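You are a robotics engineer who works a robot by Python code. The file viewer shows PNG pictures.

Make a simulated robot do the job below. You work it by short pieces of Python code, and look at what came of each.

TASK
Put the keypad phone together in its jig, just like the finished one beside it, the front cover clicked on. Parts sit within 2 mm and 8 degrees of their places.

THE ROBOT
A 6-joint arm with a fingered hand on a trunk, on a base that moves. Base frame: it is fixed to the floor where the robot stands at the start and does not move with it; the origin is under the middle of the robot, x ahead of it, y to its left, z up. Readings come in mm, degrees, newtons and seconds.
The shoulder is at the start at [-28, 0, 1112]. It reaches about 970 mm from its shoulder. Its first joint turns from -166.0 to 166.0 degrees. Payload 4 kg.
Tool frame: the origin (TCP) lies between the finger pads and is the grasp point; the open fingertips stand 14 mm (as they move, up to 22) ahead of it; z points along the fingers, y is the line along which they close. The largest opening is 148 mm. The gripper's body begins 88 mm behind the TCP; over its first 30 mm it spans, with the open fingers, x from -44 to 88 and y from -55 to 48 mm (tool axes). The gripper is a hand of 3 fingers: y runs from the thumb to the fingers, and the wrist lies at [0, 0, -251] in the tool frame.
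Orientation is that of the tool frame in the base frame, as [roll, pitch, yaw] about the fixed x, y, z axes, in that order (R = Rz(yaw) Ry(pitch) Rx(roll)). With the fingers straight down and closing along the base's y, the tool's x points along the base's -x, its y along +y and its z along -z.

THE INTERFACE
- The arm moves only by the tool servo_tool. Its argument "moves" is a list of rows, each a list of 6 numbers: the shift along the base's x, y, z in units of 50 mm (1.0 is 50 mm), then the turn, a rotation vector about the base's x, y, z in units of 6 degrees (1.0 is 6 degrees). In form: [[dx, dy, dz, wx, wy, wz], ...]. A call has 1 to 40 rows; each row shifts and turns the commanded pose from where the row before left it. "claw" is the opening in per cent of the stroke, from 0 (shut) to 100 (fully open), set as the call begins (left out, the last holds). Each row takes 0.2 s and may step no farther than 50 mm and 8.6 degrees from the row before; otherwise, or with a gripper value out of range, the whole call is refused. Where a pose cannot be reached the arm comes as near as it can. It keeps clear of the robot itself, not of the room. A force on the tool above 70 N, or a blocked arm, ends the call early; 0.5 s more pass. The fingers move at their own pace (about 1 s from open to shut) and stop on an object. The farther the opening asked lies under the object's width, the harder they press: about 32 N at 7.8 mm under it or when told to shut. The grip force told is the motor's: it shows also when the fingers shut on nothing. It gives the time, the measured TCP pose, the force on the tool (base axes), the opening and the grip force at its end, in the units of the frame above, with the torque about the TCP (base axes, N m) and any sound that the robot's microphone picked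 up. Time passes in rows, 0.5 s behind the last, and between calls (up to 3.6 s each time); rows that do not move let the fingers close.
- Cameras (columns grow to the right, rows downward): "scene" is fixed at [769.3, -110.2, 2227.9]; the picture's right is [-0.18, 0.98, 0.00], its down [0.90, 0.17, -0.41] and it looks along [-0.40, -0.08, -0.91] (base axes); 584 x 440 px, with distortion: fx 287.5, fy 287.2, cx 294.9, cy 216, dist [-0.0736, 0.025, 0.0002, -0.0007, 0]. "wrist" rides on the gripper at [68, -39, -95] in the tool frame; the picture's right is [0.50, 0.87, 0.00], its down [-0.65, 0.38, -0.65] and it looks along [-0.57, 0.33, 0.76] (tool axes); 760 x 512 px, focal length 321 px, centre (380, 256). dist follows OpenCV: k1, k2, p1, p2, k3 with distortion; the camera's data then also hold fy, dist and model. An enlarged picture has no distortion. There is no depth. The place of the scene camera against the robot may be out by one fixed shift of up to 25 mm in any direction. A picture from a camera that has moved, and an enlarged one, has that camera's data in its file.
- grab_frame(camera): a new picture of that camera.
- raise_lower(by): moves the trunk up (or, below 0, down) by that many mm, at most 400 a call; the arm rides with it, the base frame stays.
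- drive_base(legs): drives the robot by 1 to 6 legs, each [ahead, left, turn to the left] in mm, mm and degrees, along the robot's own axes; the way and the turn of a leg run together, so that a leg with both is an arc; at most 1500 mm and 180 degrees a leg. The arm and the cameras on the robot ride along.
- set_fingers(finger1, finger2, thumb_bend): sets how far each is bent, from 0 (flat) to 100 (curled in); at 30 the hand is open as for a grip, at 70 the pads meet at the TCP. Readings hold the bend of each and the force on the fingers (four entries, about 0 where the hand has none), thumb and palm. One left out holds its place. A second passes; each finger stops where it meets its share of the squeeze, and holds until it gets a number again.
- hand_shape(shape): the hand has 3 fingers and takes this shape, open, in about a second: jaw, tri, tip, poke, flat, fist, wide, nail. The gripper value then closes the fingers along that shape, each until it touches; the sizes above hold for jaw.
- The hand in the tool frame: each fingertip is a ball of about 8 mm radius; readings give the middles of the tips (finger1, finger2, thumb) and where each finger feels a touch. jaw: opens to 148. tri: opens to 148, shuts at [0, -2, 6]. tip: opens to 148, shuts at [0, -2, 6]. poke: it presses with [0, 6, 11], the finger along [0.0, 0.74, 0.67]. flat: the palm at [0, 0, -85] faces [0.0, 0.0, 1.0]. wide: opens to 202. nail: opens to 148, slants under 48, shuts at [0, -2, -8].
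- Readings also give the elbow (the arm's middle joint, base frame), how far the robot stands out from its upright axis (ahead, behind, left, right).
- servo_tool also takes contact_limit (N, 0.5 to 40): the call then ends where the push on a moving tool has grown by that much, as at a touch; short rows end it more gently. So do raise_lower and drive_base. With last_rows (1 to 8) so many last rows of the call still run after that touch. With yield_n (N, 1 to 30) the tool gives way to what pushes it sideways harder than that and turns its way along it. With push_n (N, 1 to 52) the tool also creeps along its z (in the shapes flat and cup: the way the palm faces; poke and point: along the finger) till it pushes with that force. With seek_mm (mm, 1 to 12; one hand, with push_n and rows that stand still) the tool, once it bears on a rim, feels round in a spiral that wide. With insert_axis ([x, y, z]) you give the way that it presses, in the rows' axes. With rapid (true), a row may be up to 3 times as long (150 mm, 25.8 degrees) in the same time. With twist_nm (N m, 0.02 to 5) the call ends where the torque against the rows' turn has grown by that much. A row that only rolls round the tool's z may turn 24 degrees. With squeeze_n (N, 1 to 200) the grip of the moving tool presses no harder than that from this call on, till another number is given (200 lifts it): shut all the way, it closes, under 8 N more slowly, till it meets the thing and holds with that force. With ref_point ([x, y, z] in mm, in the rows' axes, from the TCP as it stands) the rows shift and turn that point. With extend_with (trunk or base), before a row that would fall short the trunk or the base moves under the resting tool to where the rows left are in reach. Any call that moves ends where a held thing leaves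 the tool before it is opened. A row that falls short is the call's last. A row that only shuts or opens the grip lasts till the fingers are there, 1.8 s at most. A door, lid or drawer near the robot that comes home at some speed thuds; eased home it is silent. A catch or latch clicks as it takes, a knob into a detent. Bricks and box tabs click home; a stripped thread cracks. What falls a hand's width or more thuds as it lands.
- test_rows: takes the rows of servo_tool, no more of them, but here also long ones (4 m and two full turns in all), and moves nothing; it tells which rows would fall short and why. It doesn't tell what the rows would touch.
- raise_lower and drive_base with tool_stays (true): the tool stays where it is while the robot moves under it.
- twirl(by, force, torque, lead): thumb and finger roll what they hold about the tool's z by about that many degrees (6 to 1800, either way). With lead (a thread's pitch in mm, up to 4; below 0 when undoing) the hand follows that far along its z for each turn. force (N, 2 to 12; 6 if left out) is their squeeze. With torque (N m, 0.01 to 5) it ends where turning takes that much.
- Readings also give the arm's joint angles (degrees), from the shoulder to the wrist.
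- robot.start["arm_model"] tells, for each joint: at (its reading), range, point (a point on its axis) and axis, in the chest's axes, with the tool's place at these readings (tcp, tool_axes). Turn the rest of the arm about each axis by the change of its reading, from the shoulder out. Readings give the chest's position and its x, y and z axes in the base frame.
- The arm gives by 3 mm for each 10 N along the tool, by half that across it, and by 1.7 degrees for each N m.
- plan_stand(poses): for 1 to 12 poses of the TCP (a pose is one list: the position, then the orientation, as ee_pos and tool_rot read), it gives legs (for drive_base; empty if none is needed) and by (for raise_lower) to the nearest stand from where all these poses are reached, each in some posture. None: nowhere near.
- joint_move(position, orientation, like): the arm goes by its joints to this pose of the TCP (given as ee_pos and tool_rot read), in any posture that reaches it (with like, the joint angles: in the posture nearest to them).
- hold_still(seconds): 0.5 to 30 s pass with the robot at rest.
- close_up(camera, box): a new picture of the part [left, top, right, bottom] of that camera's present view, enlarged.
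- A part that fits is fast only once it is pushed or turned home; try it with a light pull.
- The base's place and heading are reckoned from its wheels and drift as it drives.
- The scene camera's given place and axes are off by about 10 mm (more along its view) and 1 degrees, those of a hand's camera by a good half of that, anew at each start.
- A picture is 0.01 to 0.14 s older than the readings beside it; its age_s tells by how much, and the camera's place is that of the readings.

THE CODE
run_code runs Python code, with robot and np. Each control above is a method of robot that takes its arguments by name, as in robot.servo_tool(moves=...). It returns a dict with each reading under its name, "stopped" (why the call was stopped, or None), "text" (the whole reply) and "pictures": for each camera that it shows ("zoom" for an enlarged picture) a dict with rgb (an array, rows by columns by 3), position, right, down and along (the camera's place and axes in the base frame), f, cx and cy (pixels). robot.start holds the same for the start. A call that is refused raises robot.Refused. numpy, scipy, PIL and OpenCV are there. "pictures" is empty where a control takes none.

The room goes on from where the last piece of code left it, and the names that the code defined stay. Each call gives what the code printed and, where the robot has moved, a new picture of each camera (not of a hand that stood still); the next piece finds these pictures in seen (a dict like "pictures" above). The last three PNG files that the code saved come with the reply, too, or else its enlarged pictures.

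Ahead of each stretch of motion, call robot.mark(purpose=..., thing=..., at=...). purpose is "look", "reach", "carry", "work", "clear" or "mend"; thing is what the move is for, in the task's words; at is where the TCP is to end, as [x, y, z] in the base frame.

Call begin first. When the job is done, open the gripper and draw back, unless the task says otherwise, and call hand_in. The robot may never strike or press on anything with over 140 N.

Request:
begin()

```text
The code runs in /workdir/runs/start0.
t: 0.0
ee_pos: [239.7, -343.6, 1166.0]
tool_rot: [-180.0, 0.0, -179.9]
contact_force: [-0.1, -0.2, -0.7]
moment: [0.03, -0.02, -0.02]
finger_gap: 147.8
gripper_force: 0.1
shape: jaw
bend: [30.0, 30.0, 30.0]
finger forces: [0.0, 0.1, 0.0, 0.1, 0.0, 0.1]
fingertips: [[71.8, 41.5, 5.9], [-70.6, 40.4, 6.4], [0.1, -81.9, 6.5]]
joint angles: [57.2, 3.5, 0.0, 98.0, 7.3, 74.1, -148.9]
elbow: [58.7, -50.3, 1472.3]
trunk travel left (down, up): [-262.0, 54.0]
robot x, y, heading: [-0.2, -3.5, -0.1]
stands out: [322.0, 286.0, 359.0, 433.0]
chest position: [-57.8, 0.1, 1116.0]
chest axes: [[0.9895, 0.0, -0.1444], [0.0, 1.0, 0.0], [0.1444, 0.0, 0.9895]]
at 0 s; pictures: scene, wrist
```

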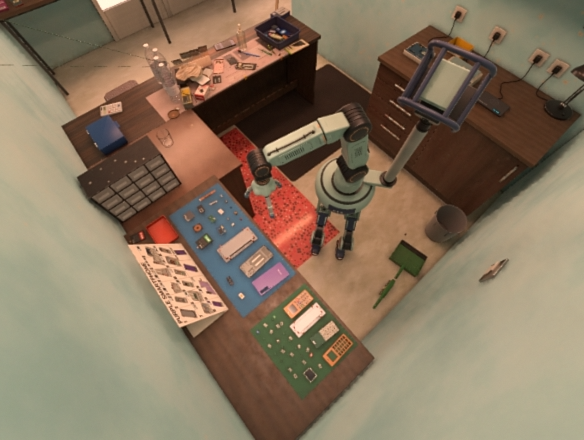

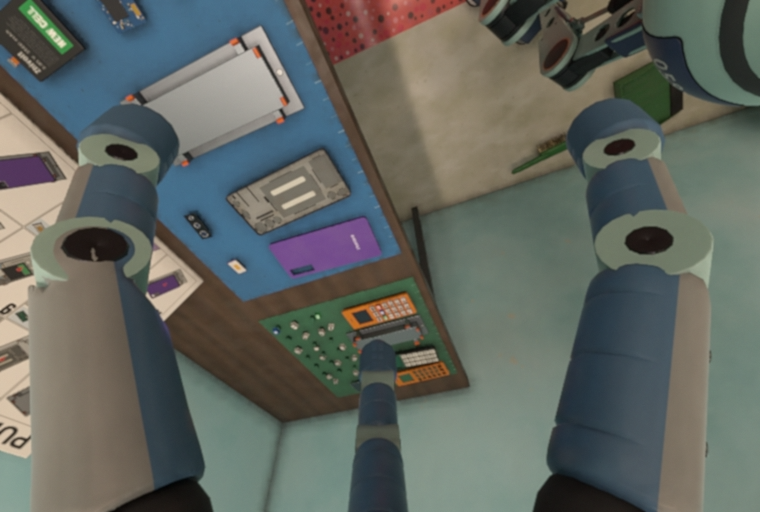

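```python
print(robot.start.keys())
print(robot.start['arm_model'])
for k,v in robot.start['pictures'].items():
    print(k,{a:b for a,b in v.items() if a!='rgb'})
from PIL import Image
def cu(cam,box,name):
    r=robot.close_up(camera=cam,box=box)
    p=r['pictures']['zoom']
    Image.fromarray(p['rgb']).save(name+'.png')
    print(name,p['rgb'].shape,{a:b for a,b in p.items() if a!='rgb'})
    return p
z1=cu('scene',[245,280,365,400],'z1')
z2=cu('wrist',[255,270,475,410],'z2')
z3=cu('scene',[120,170,300,340],'z3')
```

```text
dict_keys(['stopped', 'text', 't', 'ee_pos', 'tool_rot', 'contact_force', 'moment', 'finger_gap', 'gripper_force', 'shape', 'bend', 'finger forces', 'fingertips', 'joint angles', 'elbow', 'trunk travel left (down, up)', 'robot x, y, heading', 'stands out', 'chest position', 'chest axes', 'pictures', 'arm_model'])
{'at': [57.17, 3.47, 0.0, 97.98, 7.27, 74.13, -148.9], 'range': [[-164.0, 164.0], [-84.0, 118.0], [0.0, 0.0], [2.0, 147.0], [-164.0, 164.0], [-115.0, 115.0], [-172.0, 172.0]], 'point': [[30.0, 0.0, -167.5], [30.0, 0.0, 0.0], [33.7, -5.7, 112.1], [62.9, -50.9, 371.4], [125.7, -148.4, 386.7], [250.6, -341.9, 340.1], [260.7, -341.9, 270.8]], 'axis': [[0.0, 0.0, -1.0], [0.8403, 0.5422, 0.0], [0.0, 0.0, 0.0], [0.8403, 0.5422, 0.0], [0.5314, -0.8235, -0.1985], [0.8471, 0.5167, 0.124], [0.1449, 0.0, -0.9894]], 'slides': [False, False, False, False, False, False, False], 'tcp': [286.9, -341.9, 92.0], 'tool_axes': [[-0.9894, -0.0002, -0.1449], [-0.0001, 1.0, 0.0], [0.1449, 0.0, -0.9894]]}
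scene {'position': array([ 769.3, -110.2, 2227.9]), 'right': array([-0.1834,  0.983 ,  0.    ]), 'down': array([ 0.896 ,  0.1672, -0.4114]), 'along': array([-0.4044, -0.0755, -0.9115]), 'f': 287.5, 'cx': 294.9, 'cy': 216.0, 'fy': 287.2, 'dist': array([-0.0736,  0.025 ,  0.0002, -0.0007,  0.    ]), 'model': 'radial', 'age_s': 0.043}
wrist {'position': array([ 172.6, -381.1, 1260.1]), 'right': array([-0.5008,  0.8655, -0.    ]), 'down': array([0.6549, 0.3789, 0.6538]), 'along': array([ 0.5658,  0.3275, -0.7567]), 'f': 321.0, 'cx': 380.0, 'cy': 256.0, 'age_s': 0.042}
z1 (443, 584, 3) {'position': array([ 769.3, -110.2, 2227.9]), 'right': array([-0.1834,  0.983 ,  0.    ]), 'down': array([ 0.896 ,  0.1672, -0.4114]), 'along': array([-0.4044, -0.0755, -0.9115]), 'f': 1013.1, 'cx': 254.6, 'cy': -226.8, 'age_s': 0.043}
z2 (512, 760, 3) {'position': array([ 172.6, -381.1, 1260.1]), 'right': array([-0.5008,  0.8655, -0.    ]), 'down': array([0.6549, 0.3789, 0.6538]), 'along': array([ 0.5658,  0.3275, -0.7567]), 'f': 1109.0, 'cx': 431.8, 'cy': -34.2, 'age_s': 0.042}
z3 (443, 584, 3) {'position': array([ 769.3, -110.2, 2227.9]), 'right': array([-0.1834,  0.983 ,  0.    ]), 'down': array([ 0.896 ,  0.1672, -0.4114]), 'along': array([-0.4044, -0.0755, -0.9115]), 'f': 724.5, 'cx': 513.3, 'cy': 119.1, 'age_s': 0.043}
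at 0 s; pictures: z1.png, z2.png, z3.png
```

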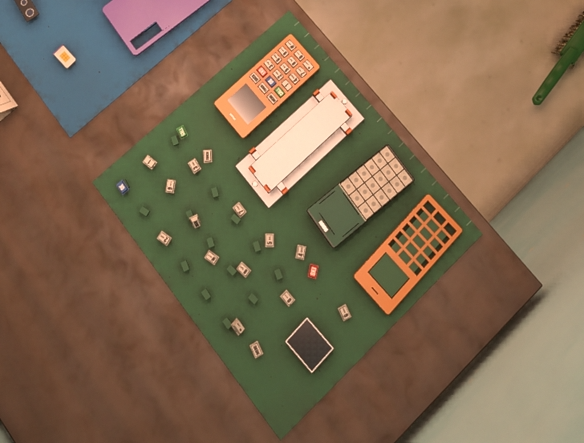

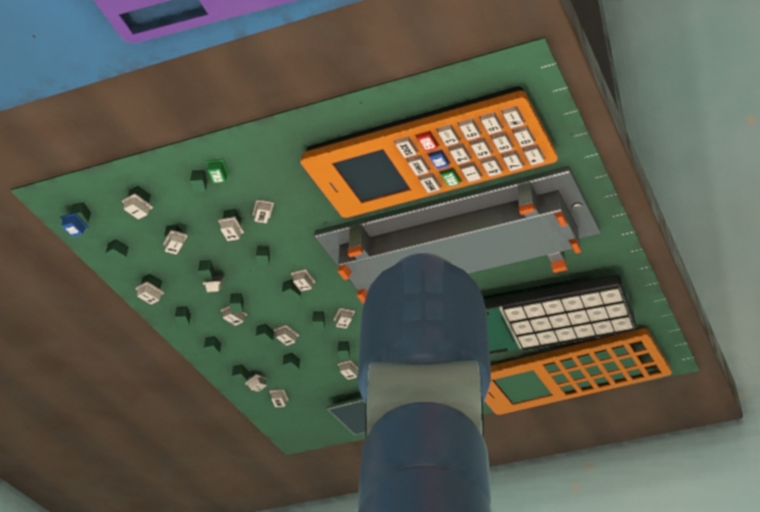

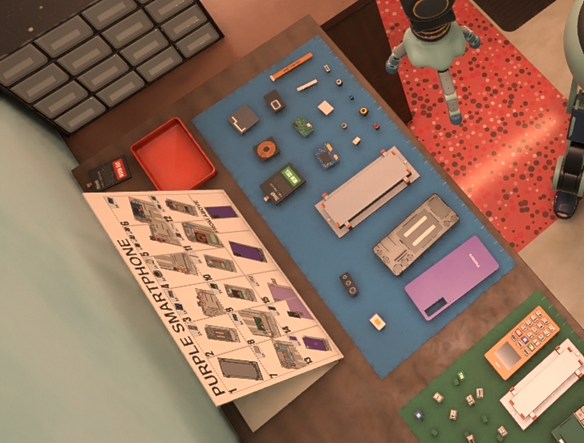

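```python
z4=cu('scene',[275,285,345,337],'z4')
z5=cu('scene',[295,315,365,367],'z5')
z6=cu('scene',[250,310,330,385],'z6')
```

```text
z4 (443, 584, 3) {'position': array([ 769.3, -110.2, 2227.9]), 'right': array([-0.1834,  0.983 ,  0.    ]), 'down': array([ 0.896 ,  0.1672, -0.4114]), 'along': array([-0.4044, -0.0755, -0.9115]), 'f': 2363.0, 'cx': 165.6, 'cy': -568.7, 'age_s': 0.043}
z5 (443, 584, 3) {'position': array([ 769.3, -110.2, 2227.9]), 'right': array([-0.1834,  0.983 ,  0.    ]), 'down': array([ 0.896 ,  0.1672, -0.4114]), 'along': array([-0.4044, -0.0755, -0.9115]), 'f': 2324.1, 'cx': 1.2, 'cy': -807.8, 'age_s': 0.043}
z6 (443, 584, 3) {'position': array([ 769.3, -110.2, 2227.9]), 'right': array([-0.1834,  0.983 ,  0.    ]), 'down': array([ 0.896 ,  0.1672, -0.4114]), 'along': array([-0.4044, -0.0755, -0.9115]), 'f': 1620.8, 'cx': 319.6, 'cy': -534.7, 'age_s': 0.043}
at 0 s; pictures: z4.png, z5.png, z6.png
```

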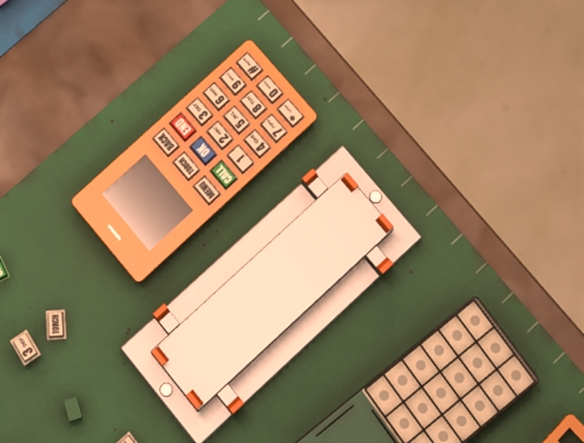

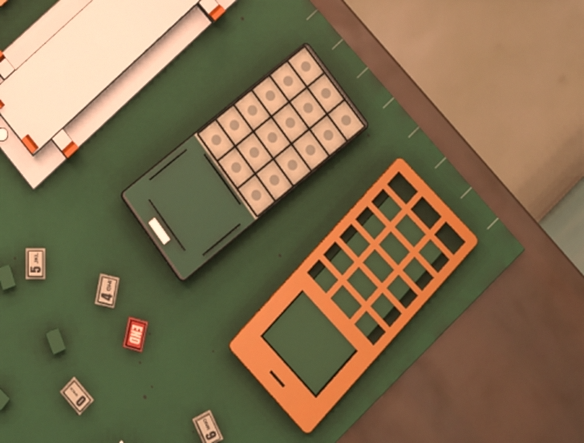

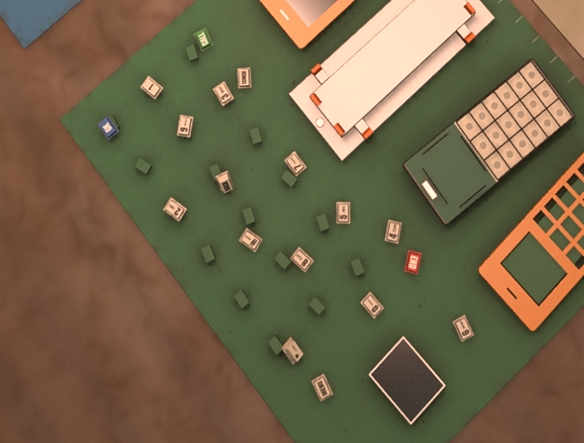

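```python
z7=cu('scene',[255,312,305,350],'z7')
z8=cu('scene',[272,338,332,384],'z8')
z9=cu('wrist',[260,305,370,400],'z9')
```

```text
z7 (443, 584, 3) {'position': array([ 769.3, -110.2, 2227.9]), 'right': array([-0.1834,  0.983 ,  0.    ]), 'down': array([ 0.896 ,  0.1672, -0.4114]), 'along': array([-0.4044, -0.0755, -0.9115]), 'f': 3227.4, 'cx': 461.1, 'cy': -1087.8, 'age_s': 0.043}
z8 (443, 584, 3) {'position': array([ 769.3, -110.2, 2227.9]), 'right': array([-0.1834,  0.983 ,  0.    ]), 'down': array([ 0.896 ,  0.1672, -0.4114]), 'along': array([-0.4044, -0.0755, -0.9115]), 'f': 2616.2, 'cx': 224.9, 'cy': -1125.6, 'age_s': 0.043}
z9 (512, 760, 3) {'position': array([ 172.6, -381.1, 1260.1]), 'right': array([-0.5008,  0.8655, -0.    ]), 'down': array([0.6549, 0.3789, 0.6538]), 'along': array([ 0.5658,  0.3275, -0.7567]), 'f': 1730.2, 'cx': 730.3, 'cy': -264.1, 'age_s': 0.042}
at 0 s; pictures: z7.png, z8.png, z9.png
```

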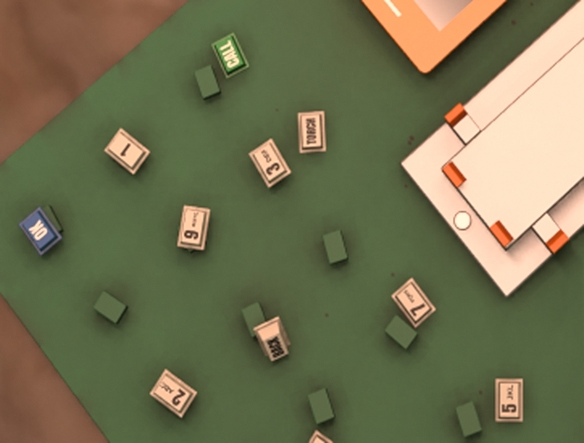

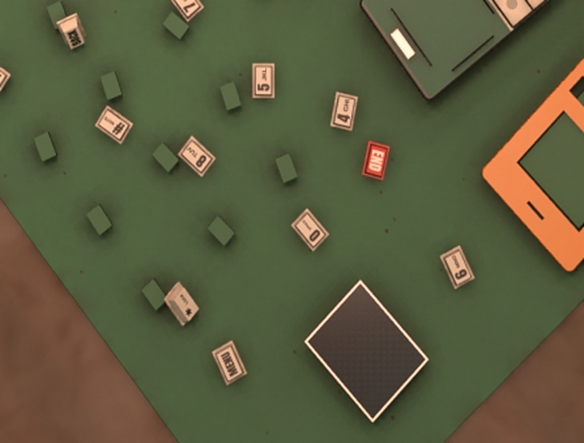

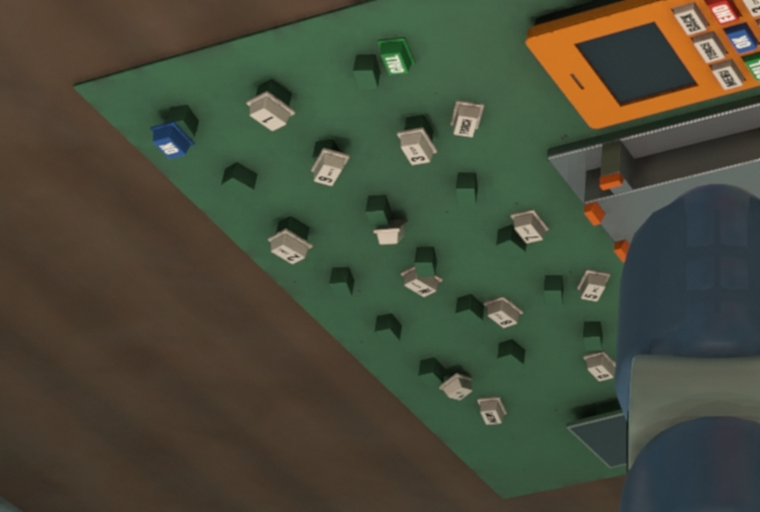

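```python
import numpy as np, cv2
from scipy.spatial.transform import Rotation as Rot
from scipy.optimize import least_squares
np.set_printoptions(precision=2,suppress=True,linewidth=160)
def ray(p,uv):
    d=p['along']+p['right']*(uv[0]-p['cx'])/p['f']+p['down']*(uv[1]-p['cy'])/p['f']
    return np.array(p['position'],float),d/np.linalg.norm(d)
def tri(*obs):
    A=np.zeros((3,3));b=np.zeros(3);rs=[]
    for p,uv in obs:
        o,d=ray(p,uv);M=np.eye(3)-np.outer(d,d);A+=M;b+=M@o;rs.append((o,M))
    X=np.linalg.solve(A,b)
    return X,[round(float(np.linalg.norm(M@(X-o))),1) for o,M in rs]
def onz(p,uv,z):
    o,d=ray(p,uv);return o+d*(z-o[2])/d[2]
print('mat corners')
print(tri((z1,(95,181)),(z2,(12,188))))
print(tri((z1,(291,12)),(z2,(546,40))))
print(tri((z1,(482,238)),(z2,(698,372))))
print(tri((z1,(281,438)),(z2,(286,453))))
print('jig base corner',tri((z4,(122,348)),(z2,(315,235))), tri((z4,(343,146)),(z2,(569,170))),tri((z4,(421,236)),(z2,(599,234))))
print('jig orange',tri((z4,(160,312)),(z2,(355,251))),tri((z4,(309,177)),(z2,(528,210))),tri((z4,(385,266)),(z2,(559,268))))
print('phone',tri((z4,(203,149)),(z2,(438,159))))
for n,a,b in [('1',(127,151),(270,115)),('OK',(40,230),(171,145)),('CALL',(230,54),(396,62)),('TORCH',(312,131),(466,125)),('2',(173,393),(289,251)),('7',(413,301),(530,231))]:
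    print(n,tri((z7,a),(z9,b)))
```

```text
mat corners
(array([ 751.49, -325.24,  849.78]), [6.5, 6.5])
(array([ 497.81, -116.16,  841.26]), [5.8, 5.8])
(array([727.3 , 167.6 , 840.85]), [2.4, 2.4])
(array([979.6 , -43.55, 847.25]), [3.5, 3.5])
jig base corner (array([ 702.6 , -151.83,  850.93]), [5.0, 5.0]) (array([575.89, -49.14, 846.96]), [4.9, 4.9]) (array([615.95,   0.79, 849.1 ]), [4.8, 4.8])
jig orange (array([ 681.88, -134.21,  868.84]), [4.6, 4.6]) (array([598.12, -65.59, 867.29]), [4.3, 4.3]) (array([636.67, -17.53, 867.68]), [4.3, 4.3])
phone (array([ 593.34, -127.17,  858.5 ]), [5.5, 5.5])
1 (array([ 717.62, -259.45,  861.84]), [5.0, 5.0])
OK (array([ 751.92, -286.15,  863.53]), [4.8, 4.8])
CALL (array([ 674.4 , -227.82,  854.05]), [5.2, 5.2])
TORCH (array([ 696.97, -189.4 ,  853.65]), [5.1, 5.1])
2 (array([ 799.2 , -221.78,  862.57]), [4.4, 4.4])
7 (array([ 750.64, -137.18,  852.98]), [4.3, 4.3])
at 0 s; pictures: none, as the robot has not moved
```

```python
def proj(p,X):
    X=np.asarray(X,float)-p['position']
    z=X@p['along']
    return np.stack([p['cx']+p['f']*(X@p['right'])/z,p['cy']+p['f']*(X@p['down'])/z],-1)
def ortho(p,c,ang,w,h,s,z,interp=cv2.INTER_CUBIC):
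    # picture up = direction ang (deg); right = ang-90
    a=np.radians(ang);up=np.array([np.cos(a),np.sin(a),0]);rt=np.array([np.sin(a),-np.cos(a),0])
    U,V=np.meshgrid((np.arange(int(w*s))-w*s/2)/s,(np.arange(int(h*s))-h*s/2)/s)
    X=np.array([c[0],c[1],z])+U[...,None]*rt-V[...,None]*up
    m=proj(p,X).astype(np.float32)
    return cv2.remap(p['rgb'],m[...,0],m[...,1],interp)
tiles=[]
for bx in [[245,278,335,346],[285,295,375,363],[248,315,338,383],[275,335,365,403]]:
    tiles.append(robot.close_up(camera='scene',box=bx)['pictures']['zoom'])
out=None
for p in tiles:
    o=ortho(p,(739,-80),-39.5,420,380,3,850)
    if out is None: out=o
    else:
        m=out.sum(2)==0
        m=cv2.dilate(m.astype(np.uint8),np.ones((9,9)))>0
        m&=o.sum(2)>0
        out[m]=o[m]
Image.fromarray(out).save('o.png')
S=robot.start['pictures']['scene']
K=np.array([[S['f'],0,S['cx']],[0,S['fy'],S['cy']],[0,0,1]])
def sray(uv,z):
    n=cv2.undistortPoints(np.array([[uv]],float),K,S['dist'])[0,0]
    d=S['along']+S['right']*n[0]+S['down']*n[1]
    return S['position']+d*(z-S['position'][2])/d[2]
for n,uv,z in [('dustpan',(388,262),0),('dustpan2',(402,240),0),('brush',(375,306),0),('brush2',(392,281),0),('bin',(432,238),0),('footR',(315,255),0),('footL',(342,258),0),('tblcorner',(374,357),845),('tbl2',(219,176),845),('wallfloor',(372,335),0),('wallfloor2',(470,240),0)]:
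    print(n,sray(uv,z))
print(robot.plan_stand(poses=[[900,-100,855,180,0,140],[640,-70,880,180,0,140],[750,-290,860,180,0,140],[740,60,860,180,0,140]]))
```

```text
dustpan [ 41.51 511.88   0.  ]
dustpan2 [-167.35  617.22    0.  ]
brush [401.98 435.18   0.  ]
brush2 [189.19 552.13   0.  ]
bin [-230.97  868.63    0.  ]
footR [ 89.12 -73.11   0.  ]
footL [ 74.59 143.59   0.  ]
tblcorner [761.4 242.5 845. ]
tbl2 [ -10.18 -693.23  845.  ]
wallfloor [611.64 430.66   0.  ]
wallfloor2 [-271.6  1193.28    0.  ]
{'stopped': None, 'text': 'legs: [[375.0, 0.0, 0.0]]\nby: 0.0', 'legs': [[375.0, 0.0, 0.0]], 'by': 0.0, 'pictures': {}}
at 0 s; pictures: scene, wrist, o.png
```

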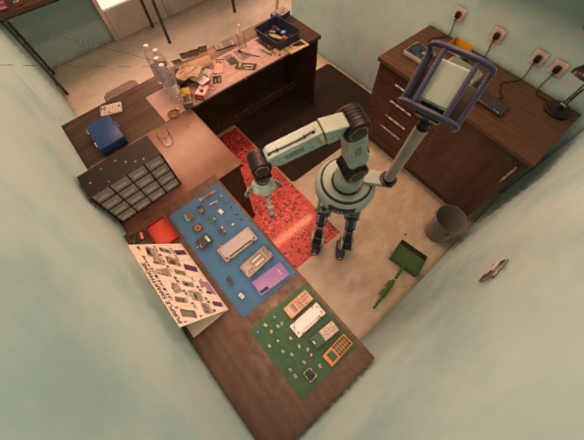

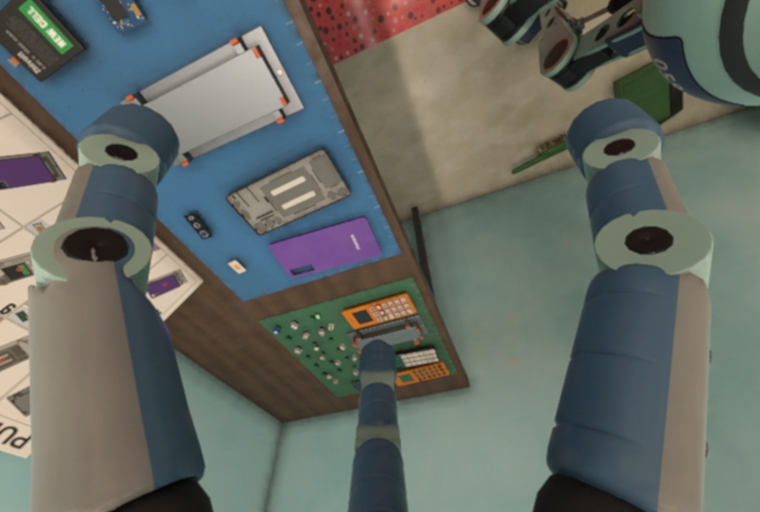

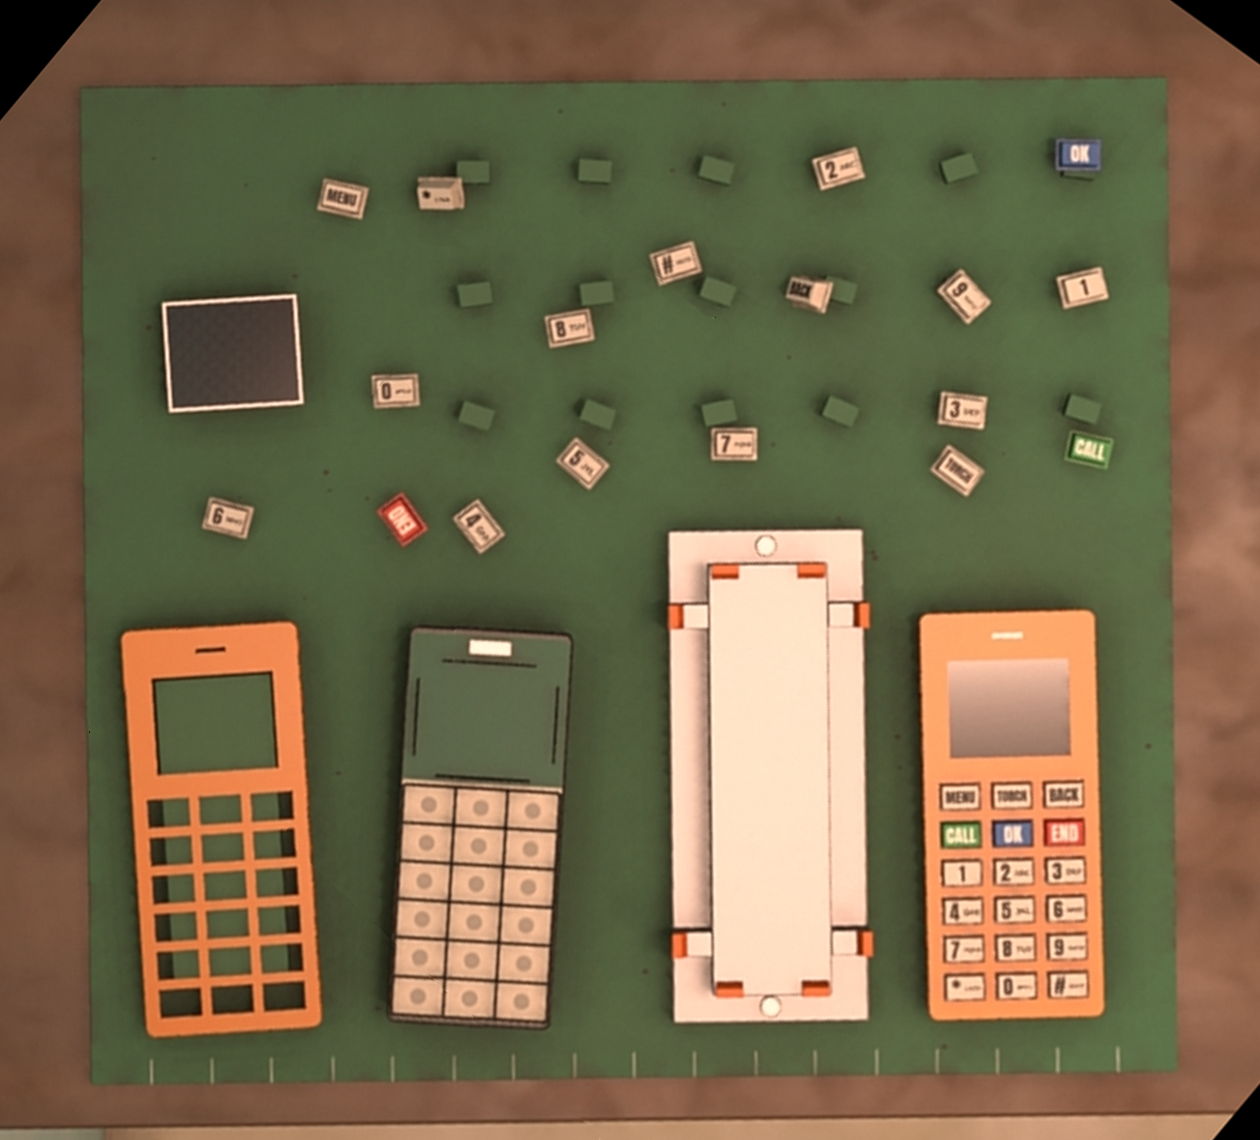

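```python
import time, pickle
scene0=tiles
C0=np.array([739.,-80.]);ANG=-39.5
EV=np.array([np.cos(np.radians(ANG)),np.sin(np.radians(ANG)),0]);EU=np.array([np.sin(np.radians(ANG)),-np.cos(np.radians(ANG)),0]);EZ=np.array([0,0,1.])
def W(u,v,z): return np.array([C0[0],C0[1],0])+u*EU+v*EV+z*EZ
def T(X): X=np.asarray(X,float)-np.array([C0[0],C0[1],0]);return np.stack([X@EU,X@EV,X[...,2]],-1)
robot.mark(purpose='reach',thing='phone body',at=[562,-222,1166])
r=robot.drive_base(legs=[[322,121,0]])
print(r['text'])
last=r
```

```text
t: 2.6
ee_pos: [562.6, -219.9, 1165.6]
tool_rot: [180.0, 0.1, -179.7]
contact_force: [-0.4, -0.7, -0.5]
moment: [0.0, 0.05, 0.01]
finger_gap: 147.8
gripper_force: 0.0
shape: jaw
bend: [30.0, 30.0, 30.0]
finger forces: [0.0, 0.1, 0.1, 0.0, 0.1, 0.0]
fingertips: [[71.8, 41.5, 5.9], [-70.6, 40.4, 6.4], [0.1, -81.9, 6.5]]
joint angles: [57.2, 3.5, 0.0, 98.0, 7.3, 74.1, -148.9]
elbow: [376.5, 69.1, 1473.4]
trunk travel left (down, up): [-262.0, 54.0]
robot x, y, heading: [322.0, 123.2, 0.2]
stands out: [323.0, 286.0, 360.0, 433.0]
chest position: [263.5, 121.9, 1116.0]
chest axes: [[0.9894, 0.0056, -0.1449], [-0.0057, 1.0, -0.0001], [0.1449, 0.001, 0.9894]]
at 3 s; pictures: scene, wrist
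```

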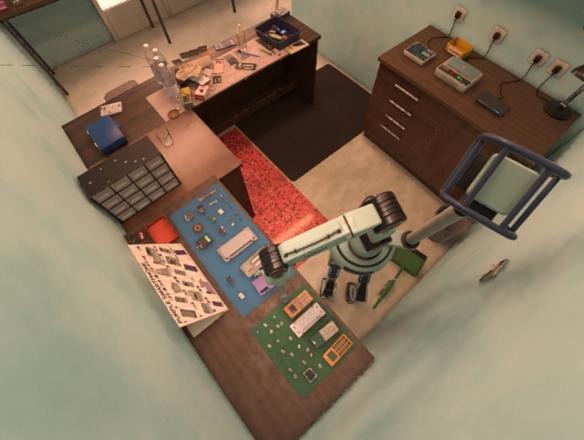

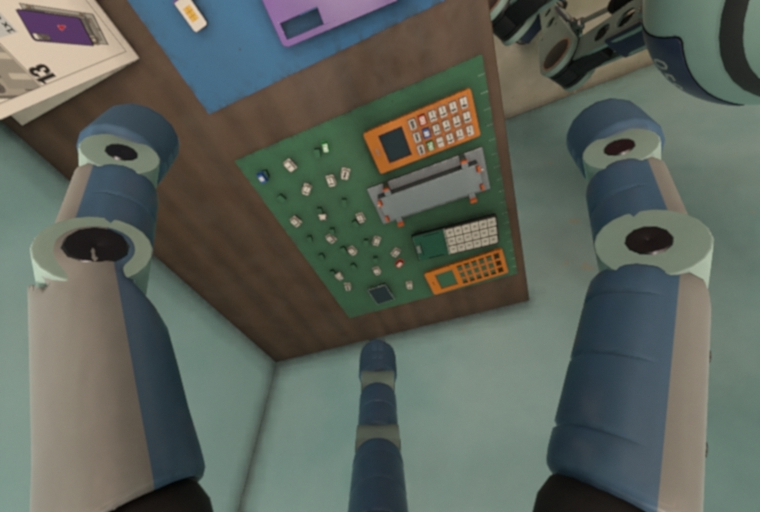

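```python
def Rof(r): return Rot.from_euler('xyz',r['tool_rot'],degrees=True).as_matrix()
VIEWS={}
def mosaic(cam,box,k):
    # stitched enlarged picture of box (in the camera's px), k-fold
    Wd,Ht=(760,512)
    l,t,rr,b=box
    tw,th=Wd/k,Ht/k
    nx=max(1,int(np.ceil((rr-l-4)/(tw-4)-1e-6)));ny=max(1,int(np.ceil((b-t-4)/(th-4)-1e-6)))
    out=np.zeros((int((b-t)*k),int((rr-l)*k),3),np.uint8)
    f=321.0*k;cx=(380-l)*k;cy=(256-t)*k
    for j in range(ny):
        for i in range(nx):
            x0=l+(i*(rr-l-tw)/(nx-1) if nx>1 else (rr-l-tw)/2);y0=t+(j*(b-t-th)/(ny-1) if ny>1 else (b-t-th)/2)
            x0=min(max(x0,0),Wd-tw);y0=min(max(y0,0),Ht-th)
            p=robot.close_up(camera=cam,box=[x0,y0,x0+tw,y0+th])['pictures']['zoom']
            s=f/p['f']
            M=np.array([[s,0,cx-s*p['cx']],[0,s,cy-s*p['cy']]])
            im=cv2.warpAffine(p['rgb'],M,out.shape[1::-1],flags=cv2.INTER_LINEAR,borderMode=cv2.BORDER_REPLICATE)
            m=cv2.warpAffine(np.full(p['rgb'].shape[:2],255,np.uint8),M,out.shape[1::-1],flags=cv2.INTER_NEAREST)>0
            out[m]=im[m]
    q={a:b for a,b in p.items() if a!='rgb'};q.update(rgb=out,f=f,cx=cx,cy=cy)
    return q
def snap(name,box=(0,0,760,512),k=3,save=True):
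    q=mosaic('wrist',box,k)
    q['ee']=np.array(last['ee_pos']);q['rot']=np.array(last['tool_rot']);q['tips']=np.array(last['fingertips']);q['j']=np.array(last['joint angles'])
    VIEWS[name]=q
    if save: Image.fromarray(q['rgb']).save(name+'.png')
    return q
q=snap('v1',(230,50,530,320),5)
print({a:b for a,b in q.items() if a!='rgb'})
R=Rof(last);print(R.T@(q['position']-q['ee']),R.T@q['right'],R.T@q['down'],R.T@q['along'])
```

```text
{'position': array([ 496.2, -257.6, 1260.1]), 'right': array([-0.51,  0.86, -0.  ]), 'down': array([0.65, 0.38, 0.65]), 'along': array([ 0.56,  0.33, -0.76]), 'f': 1605.0, 'cx': 750, 'cy': 1030, 'age_s': 0.034, 'ee': array([ 562.6, -219.9, 1165.6]), 'rot': array([ 180. ,    0.1, -179.7]), 'tips': array([[ 71.8,  41.5,   5.9],
       [-70.6,  40.4,   6.4],
       [  0.1, -81.9,   6.5]]), 'j': array([  57.2,    3.5,    0. ,   98. ,    7.3,   74.1, -148.9])}
[ 66.43 -37.35 -94.62] [0.5  0.87 0.  ] [-0.66  0.38 -0.65] [-0.56  0.33  0.76]
at 3 s; pictures: v1.png
```

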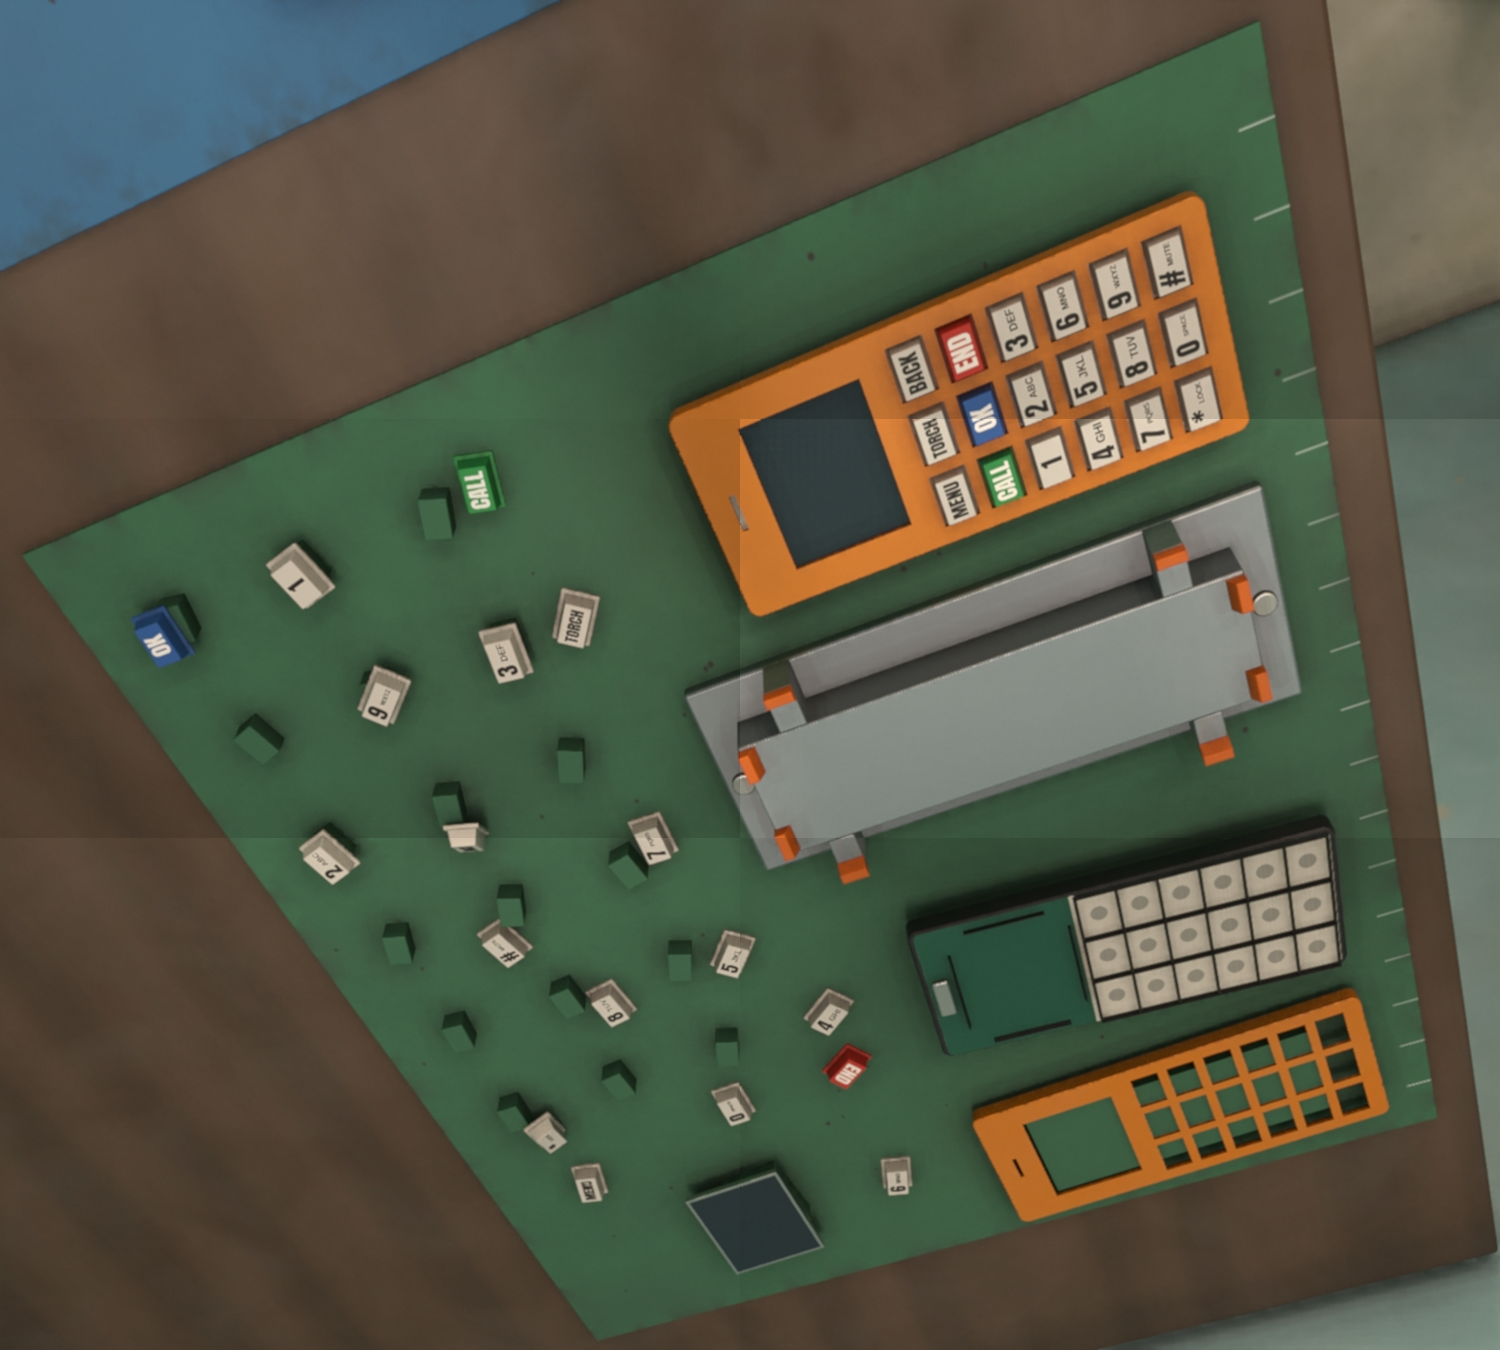

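```python
LOG=[]
def Rdown(yaw): return Rot.from_euler('xyz',[180,0,yaw],degrees=True)
CMD={'p':np.array(last['ee_pos']),'R':Rot.from_euler('xyz',last['tool_rot'],degrees=True)}
def show(r,keys=('t','ee_pos','tool_rot','contact_force','finger_gap','gripper_force','bend','finger forces','fingertips','joint angles')):
    print('stopped:',r['stopped'],'| T',T(r['ee_pos']),'|',' | '.join(f"{k}: {r.get(k)}" for k in keys))
    for ln in r['text'].split('\n'):
        if any(w in ln for w in ('sound','touch','click','thud','short','microph')): print('  >>',ln)
def plan(wps,step=45,rstep=8.0,ease=True,n=None):
    # wps: list of (pos, Rot); polyline with rounded timing
    P=[CMD['p']]+[np.array(w[0],float) for w in wps];Rs=[CMD['R']]+[w[1] for w in wps]
    cost=[max(np.linalg.norm(P[i+1]-P[i])/step,np.degrees((Rs[i+1]*Rs[i].inv()).magnitude())/rstep,1e-6) for i in range(len(wps))]
    tot=sum(cost);cum=np.r_[0,np.cumsum(cost)]
    if n is None: n=max(1,int(np.ceil(tot))+(1 if ease and tot>1 else 0))
    w=np.ones(n)
    if ease and n>=3: w[0]=w[-1]=0.5
    s=np.cumsum(w)/w.sum()*tot
    rows=[];p0,R0=P[0],Rs[0]
    for x in s:
        i=min(np.searchsorted(cum,x-1e-9)-1,len(wps)-1);i=max(i,0);a=(x-cum[i])/cost[i]
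        p=P[i]+a*(P[i+1]-P[i]);R=Rot.from_rotvec(a*(Rs[i+1]*Rs[i].inv()).as_rotvec())*Rs[i]
        rows.append(list((p-p0)/50)+list(np.degrees((R*R0.inv()).as_rotvec())/6));p0,R0=p,R
    return [[float(x) for x in r] for r in rows],p0,R0
def go(wps,step=45,rstep=8.0,ease=True,n=None,pre=0,post=0,quiet=False,**kw):
    global last
    rows,p,R=plan(wps,step,rstep,ease,n)
    rows=[[0.]*6]*pre+rows+[[0.]*6]*post
    r=robot.servo_tool(moves=rows,**kw);last=r
    if r['stopped'] or 'push_n' in kw:
        CMD['p']=np.array(r['ee_pos']);CMD['R']=R if not r['stopped'] else Rot.from_euler('xyz',r['tool_rot'],degrees=True)
    else: CMD['p'],CMD['R']=p,R
    LOG.append((p.copy(),R,{k:v for k,v in r.items() if k!='pictures'},{a:b for a,b in r['pictures'].get('wrist',{}).items() if a!='rgb'}))
    if not quiet: show(r);print('  cmd-meas',p-np.array(r['ee_pos']))
    return r
robot.mark(purpose='reach',thing='phone body',at=list(W(-50,-86,860)))
tg=W(70,-85,1010)
print(robot.test_rows(moves=plan([(tg,Rdown(155))])[0])['text'])
r=go([(tg,Rdown(155))],claw=70)
q=snap('v2',(150,0,650,380),3)
```

```text
every row is in reach
fingertips at the last pose, as now bent (base frame): [[582.0, -12.0, 1004.0], [710.0, -72.0, 1004.0], [594.0, -153.0, 1004.0]]
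stopped: None | T [  68.13  -86.26 1010.5 ] | t: 4.4 | ee_pos: [629.1, -77.7, 1010.5] | tool_rot: [180.0, 0.1, 154.9] | contact_force: [0.0, -0.2, 0.0] | finger_gap: 102.3 | gripper_force: 0.1 | bend: [42.0, 42.0, 43.0] | finger forces: [0.1, 0.0, 0.1, 0.0, 0.0, 0.0] | fingertips: [[51.9, 31.1, 6.6], [-52.2, 29.4, 5.8], [0.1, -60.3, 6.0]] | joint angles: [33.1, 4.7, 0.0, 121.6, 6.2, 46.8, -101.6]
  cmd-meas [-0.21 -2.25 -0.5 ]
at 4 s; pictures: scene, wrist, v2.png
```

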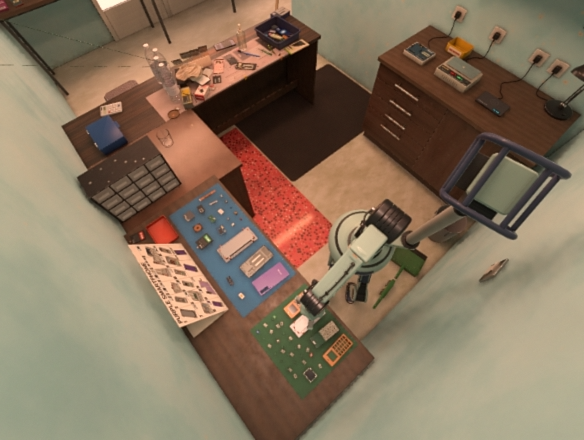

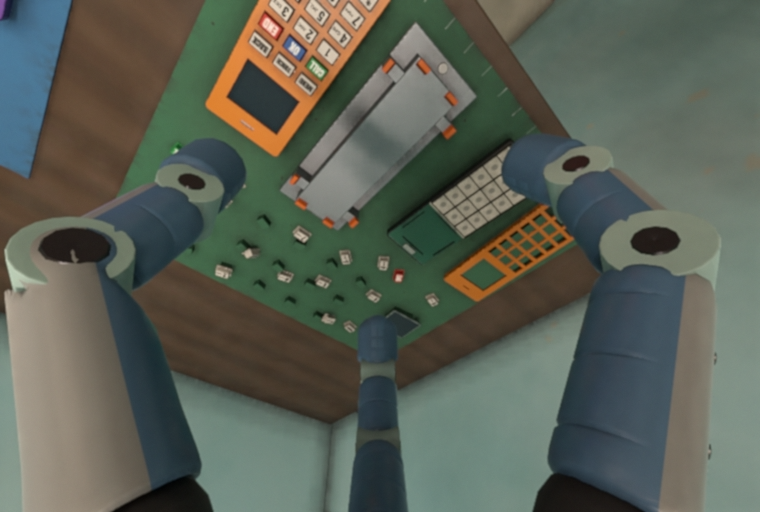

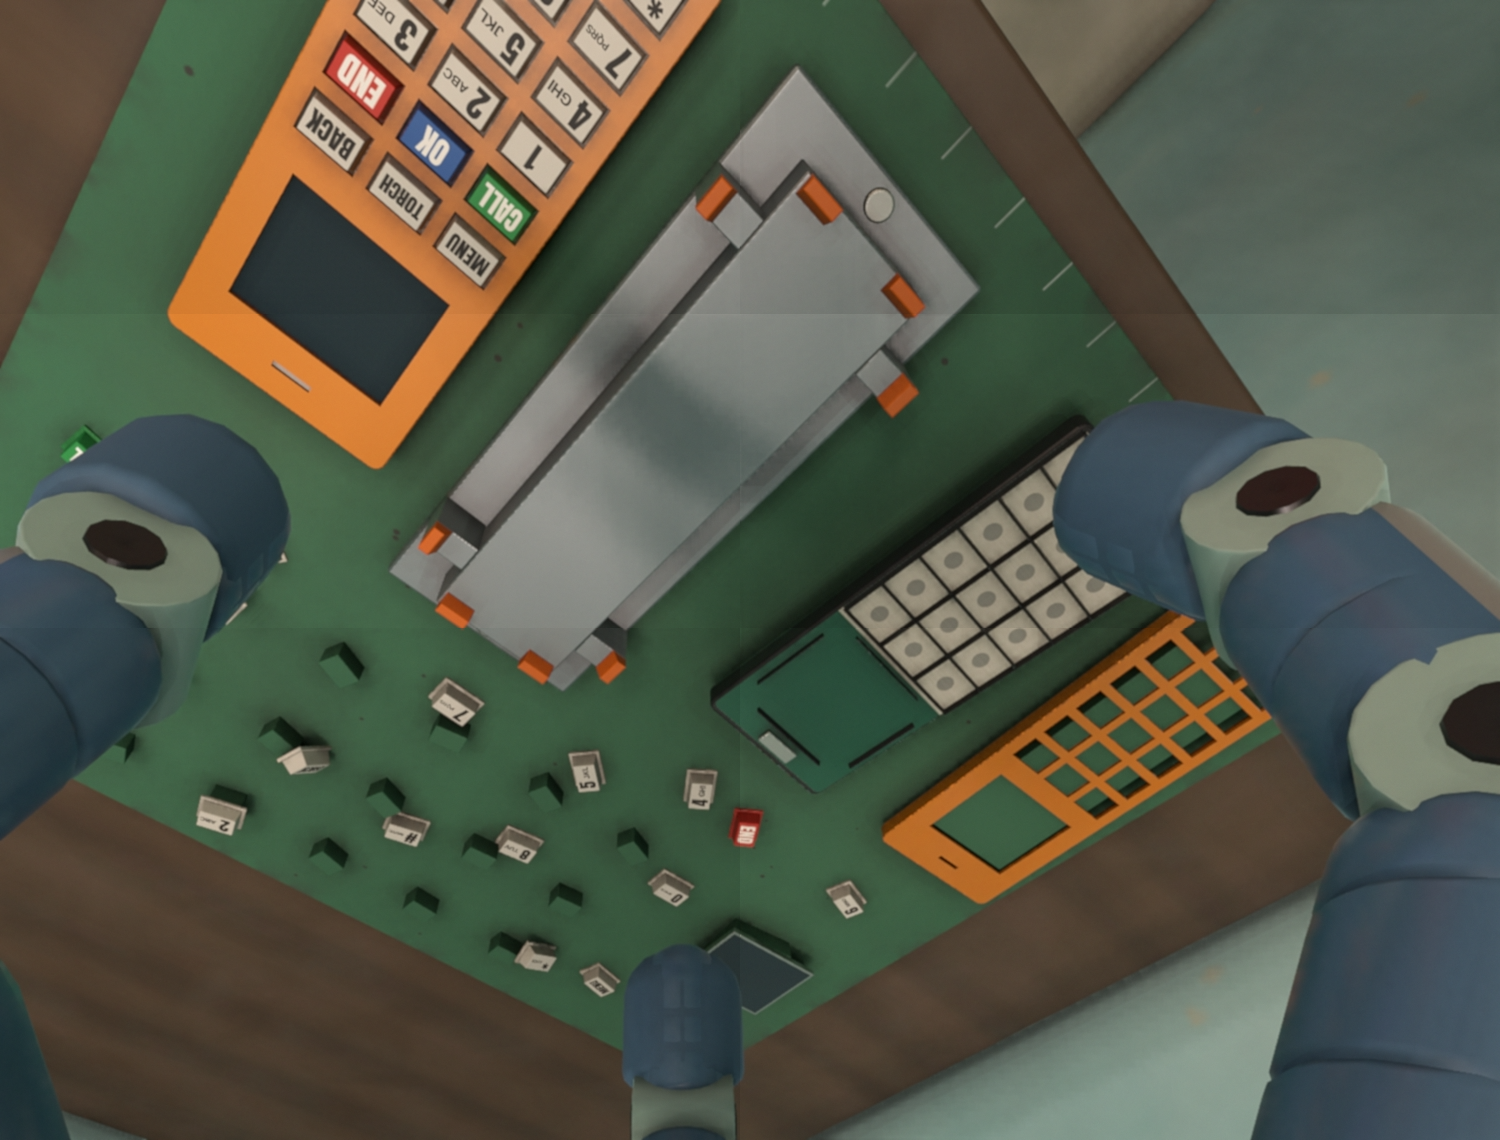

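```python
v1,v2=VIEWS['v1'],VIEWS['v2']
R=Rof(last);print(R.T@(v2['position']-v2['ee']),v2['position'],v2['right'].tolist())
def tt(n,*obs):
    X,e=tri(*obs);print(n,T(X),e);return X
tt('dome r0c0',(v1,(1117,995)),(v2,(945,683)))
tt('dome r0c2',(v1,(1098,913)),(v2,(879,614)))
tt('dome r2c1',(v1,(1188,935)),(v2,(986,598)))
tt('dome r3c2',(v1,(1222,882)),(v2,(992,531)))
tt('spk',(v1,(945,998)),(v2,(777,746)))
tt('jig screw',(v1,(1265,603)),(v2,(878,204)))
tt('jig base BR',(v1,(1260,487)),(v2,(797,68)))
tt('jig base BL',(v1,(1300,692)),(v2,(979,289)))
tt('jig base TR',(v1,(686,694)),(v2,(390,571)))
tt('jig base TL',(v1,(769,869)),(v2,(562,690)))
tt('scr c',(v1,(739,430)),(v2,(230,291)))
tt('scr c',(v1,(797,568)),(v2,(381,405)))
tt('spot',(v1,(811,256)),(v2,(188,70)))
tt('spot',(v1,(1245,729)),(v2,(944,361)))
tt('spot',(v1,(904,568)),(v2,(498,357)))
tt('spot',(v1,(828,1123)),(v2,(762,876)))
tt('cover win',(v1,(1024,1124)),(v2,(930,827)))
tt('cover win',(v1,(1141,1169)),(v2,(1070,827)))
tt('5 top',(v1,(733,960)),(v2,(587,778)))
tt('2 top',(v1,(326,866)),(v2,(219,821)))
```

```text
[ 65.58 -39.74 -95.31] [ 552.7  -85.8 1105.7] [-0.0856, 0.9963, -0.0033]
dome r0c0 [-51.38 -71.15 868.43] [0.1, 0.1]
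dome r0c2 [-18.21 -72.22 867.77] [0.3, 0.3]
dome r2c1 [-36.24 -96.51 867.14] [0.1, 0.1]
dome r3c2 [ -19.94 -109.56  867.03] [0.1, 0.1]
spk [-31.95 -20.1  870.85] [0.1, 0.1]
jig screw [  60.87 -136.32  857.43] [0.1, 0.1]
jig base BR [  92.47 -140.13  855.2 ] [0.2, 0.2]
jig base BL [  28.56 -142.07  854.52] [0.1, 0.1]
jig base TR [ 88.43  20.53 857.67] [0.7, 0.7]
jig base TL [ 26.01  17.93 859.52] [0.1, 0.1]
scr c [155.86 -20.62 865.62] [0.1, 0.1]
scr c [116.55 -22.07 864.63] [0.3, 0.3]
spot [184.52 -49.27 854.15] [0.2, 0.2]
spot [  19.28 -126.07  850.7 ] [0.2, 0.2]
spot [101.65 -47.57 853.02] [0.2, 0.2]
spot [-87.35  36.38 853.54] [0.1, 0.1]
cover win [-101.82  -29.39  863.71] [0.4, 0.4]
cover win [-140.    -62.81  860.98] [0.1, 0.1]
5 top [ -3.61  40.7  859.32] [0.4, 0.4]
2 top [ 77.64 139.21 867.53] [0.1, 0.1]
at 4 s; pictures: none, as the robot has not moved
```

```python
print(LOG[-1][3]); print(LOG[-1][2]['text'])
print({a:b for a,b in seen['wrist'].items() if a!='rgb'})
g=robot.grab_frame(camera='wrist');print(g['text']);print({a:b for a,b in g['pictures']['wrist'].items() if a!='rgb'}); print(g.keys())
```

```text
{}
t: 4.4
ee_pos: [629.1, -77.7, 1010.5]
tool_rot: [180.0, 0.1, 154.9]
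contact_force: [0.0, -0.2, 0.0]
moment: [0.02, -0.01, 0.01]
finger_gap: 102.3
gripper_force: 0.1
shape: jaw
bend: [42.0, 42.0, 43.0]
finger forces: [0.1, 0.0, 0.1, 0.0, 0.0, 0.0]
fingertips: [[51.9, 31.1, 6.6], [-52.2, 29.4, 5.8], [0.1, -60.3, 6.0]]
joint angles: [33.1, 4.7, 0.0, 121.6, 6.2, 46.8, -101.6]
elbow: [403.6, 83.1, 1470.6]
joints allow a turn about the tool's z of: [270.0, -70.0]
trunk travel left (down, up): [-262.0, 54.0]
robot x, y, heading: [322.3, 123.3, 0.2]
stands out: [388.0, 286.0, 359.0, 280.0]
chest position: [263.1, 121.9, 1115.9]
chest axes: [[0.9895, 0.0056, -0.1443], [-0.0057, 1.0, 0.0], [0.1443, 0.0008, 0.9895]]
{'position': array([ 552.7,  -85.8, 1105.7]), 'right': array([-0.09,  1.  , -0.  ]), 'down': array([0.75, 0.07, 0.65]), 'along': array([ 0.65,  0.05, -0.76]), 'f': 321.0, 'cx': 380.0, 'cy': 256.0, 'age_s': 0.022}
taken
{'position': array([ 552.7,  -85.8, 1105.7]), 'right': array([-0.09,  1.  , -0.  ]), 'down': array([0.75, 0.07, 0.65]), 'along': array([ 0.65,  0.05, -0.76]), 'f': 321.0, 'cx': 380.0, 'cy': 256.0, 'age_s': 0.022}
dict_keys(['stopped', 'text', 'taken', 'pictures'])
at 4 s; pictures: none, as the robot has not moved
```

```python
def ty(yaw): return np.array([np.sin(np.radians(yaw)),-np.cos(np.radians(yaw)),0])
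def tx(yaw): return np.array([np.cos(np.radians(yaw)),np.sin(np.radians(yaw)),0])
tg=W(-34.7,-78,925)+15*ty(138)
r=go([(tg,Rdown(138))],claw=66)
q=snap('v3',(130,0,630,400),3)
def camrel(q):
    R=Rot.from_euler('xyz',q['rot'],degrees=True).as_matrix()
    print('rel meas',R.T@(q['position']-q['ee']),'rel cmd',CMD['R'].as_matrix().T@(q['position']-CMD['p']))
camrel(q)
```

```text
stopped: None | T [-50.36 -77.41 926.1 ] | t: 5.9 | ee_pos: [711.3, 8.1, 926.1] | tool_rot: [-179.9, 0.1, 138.0] | contact_force: [0.1, 0.0, 0.2] | finger_gap: 97.3 | gripper_force: 0.1 | bend: [44.0, 44.0, 44.0] | finger forces: [0.0, 0.0, 0.2, 0.0, 0.1, 0.0] | fingertips: [[49.2, 29.2, 5.8], [-49.4, 28.0, 6.2], [-0.3, -56.5, 6.1]] | joint angles: [16.0, 17.8, 0.0, 117.9, 3.7, 36.4, -66.4]
  cmd-meas [-0.38 -0.56 -1.1 ]
rel meas [ 67.11 -39.48 -94.45] rel cmd [ 67.37 -38.64 -95.5 ]
at 6 s; pictures: scene, wrist, v3.png
```

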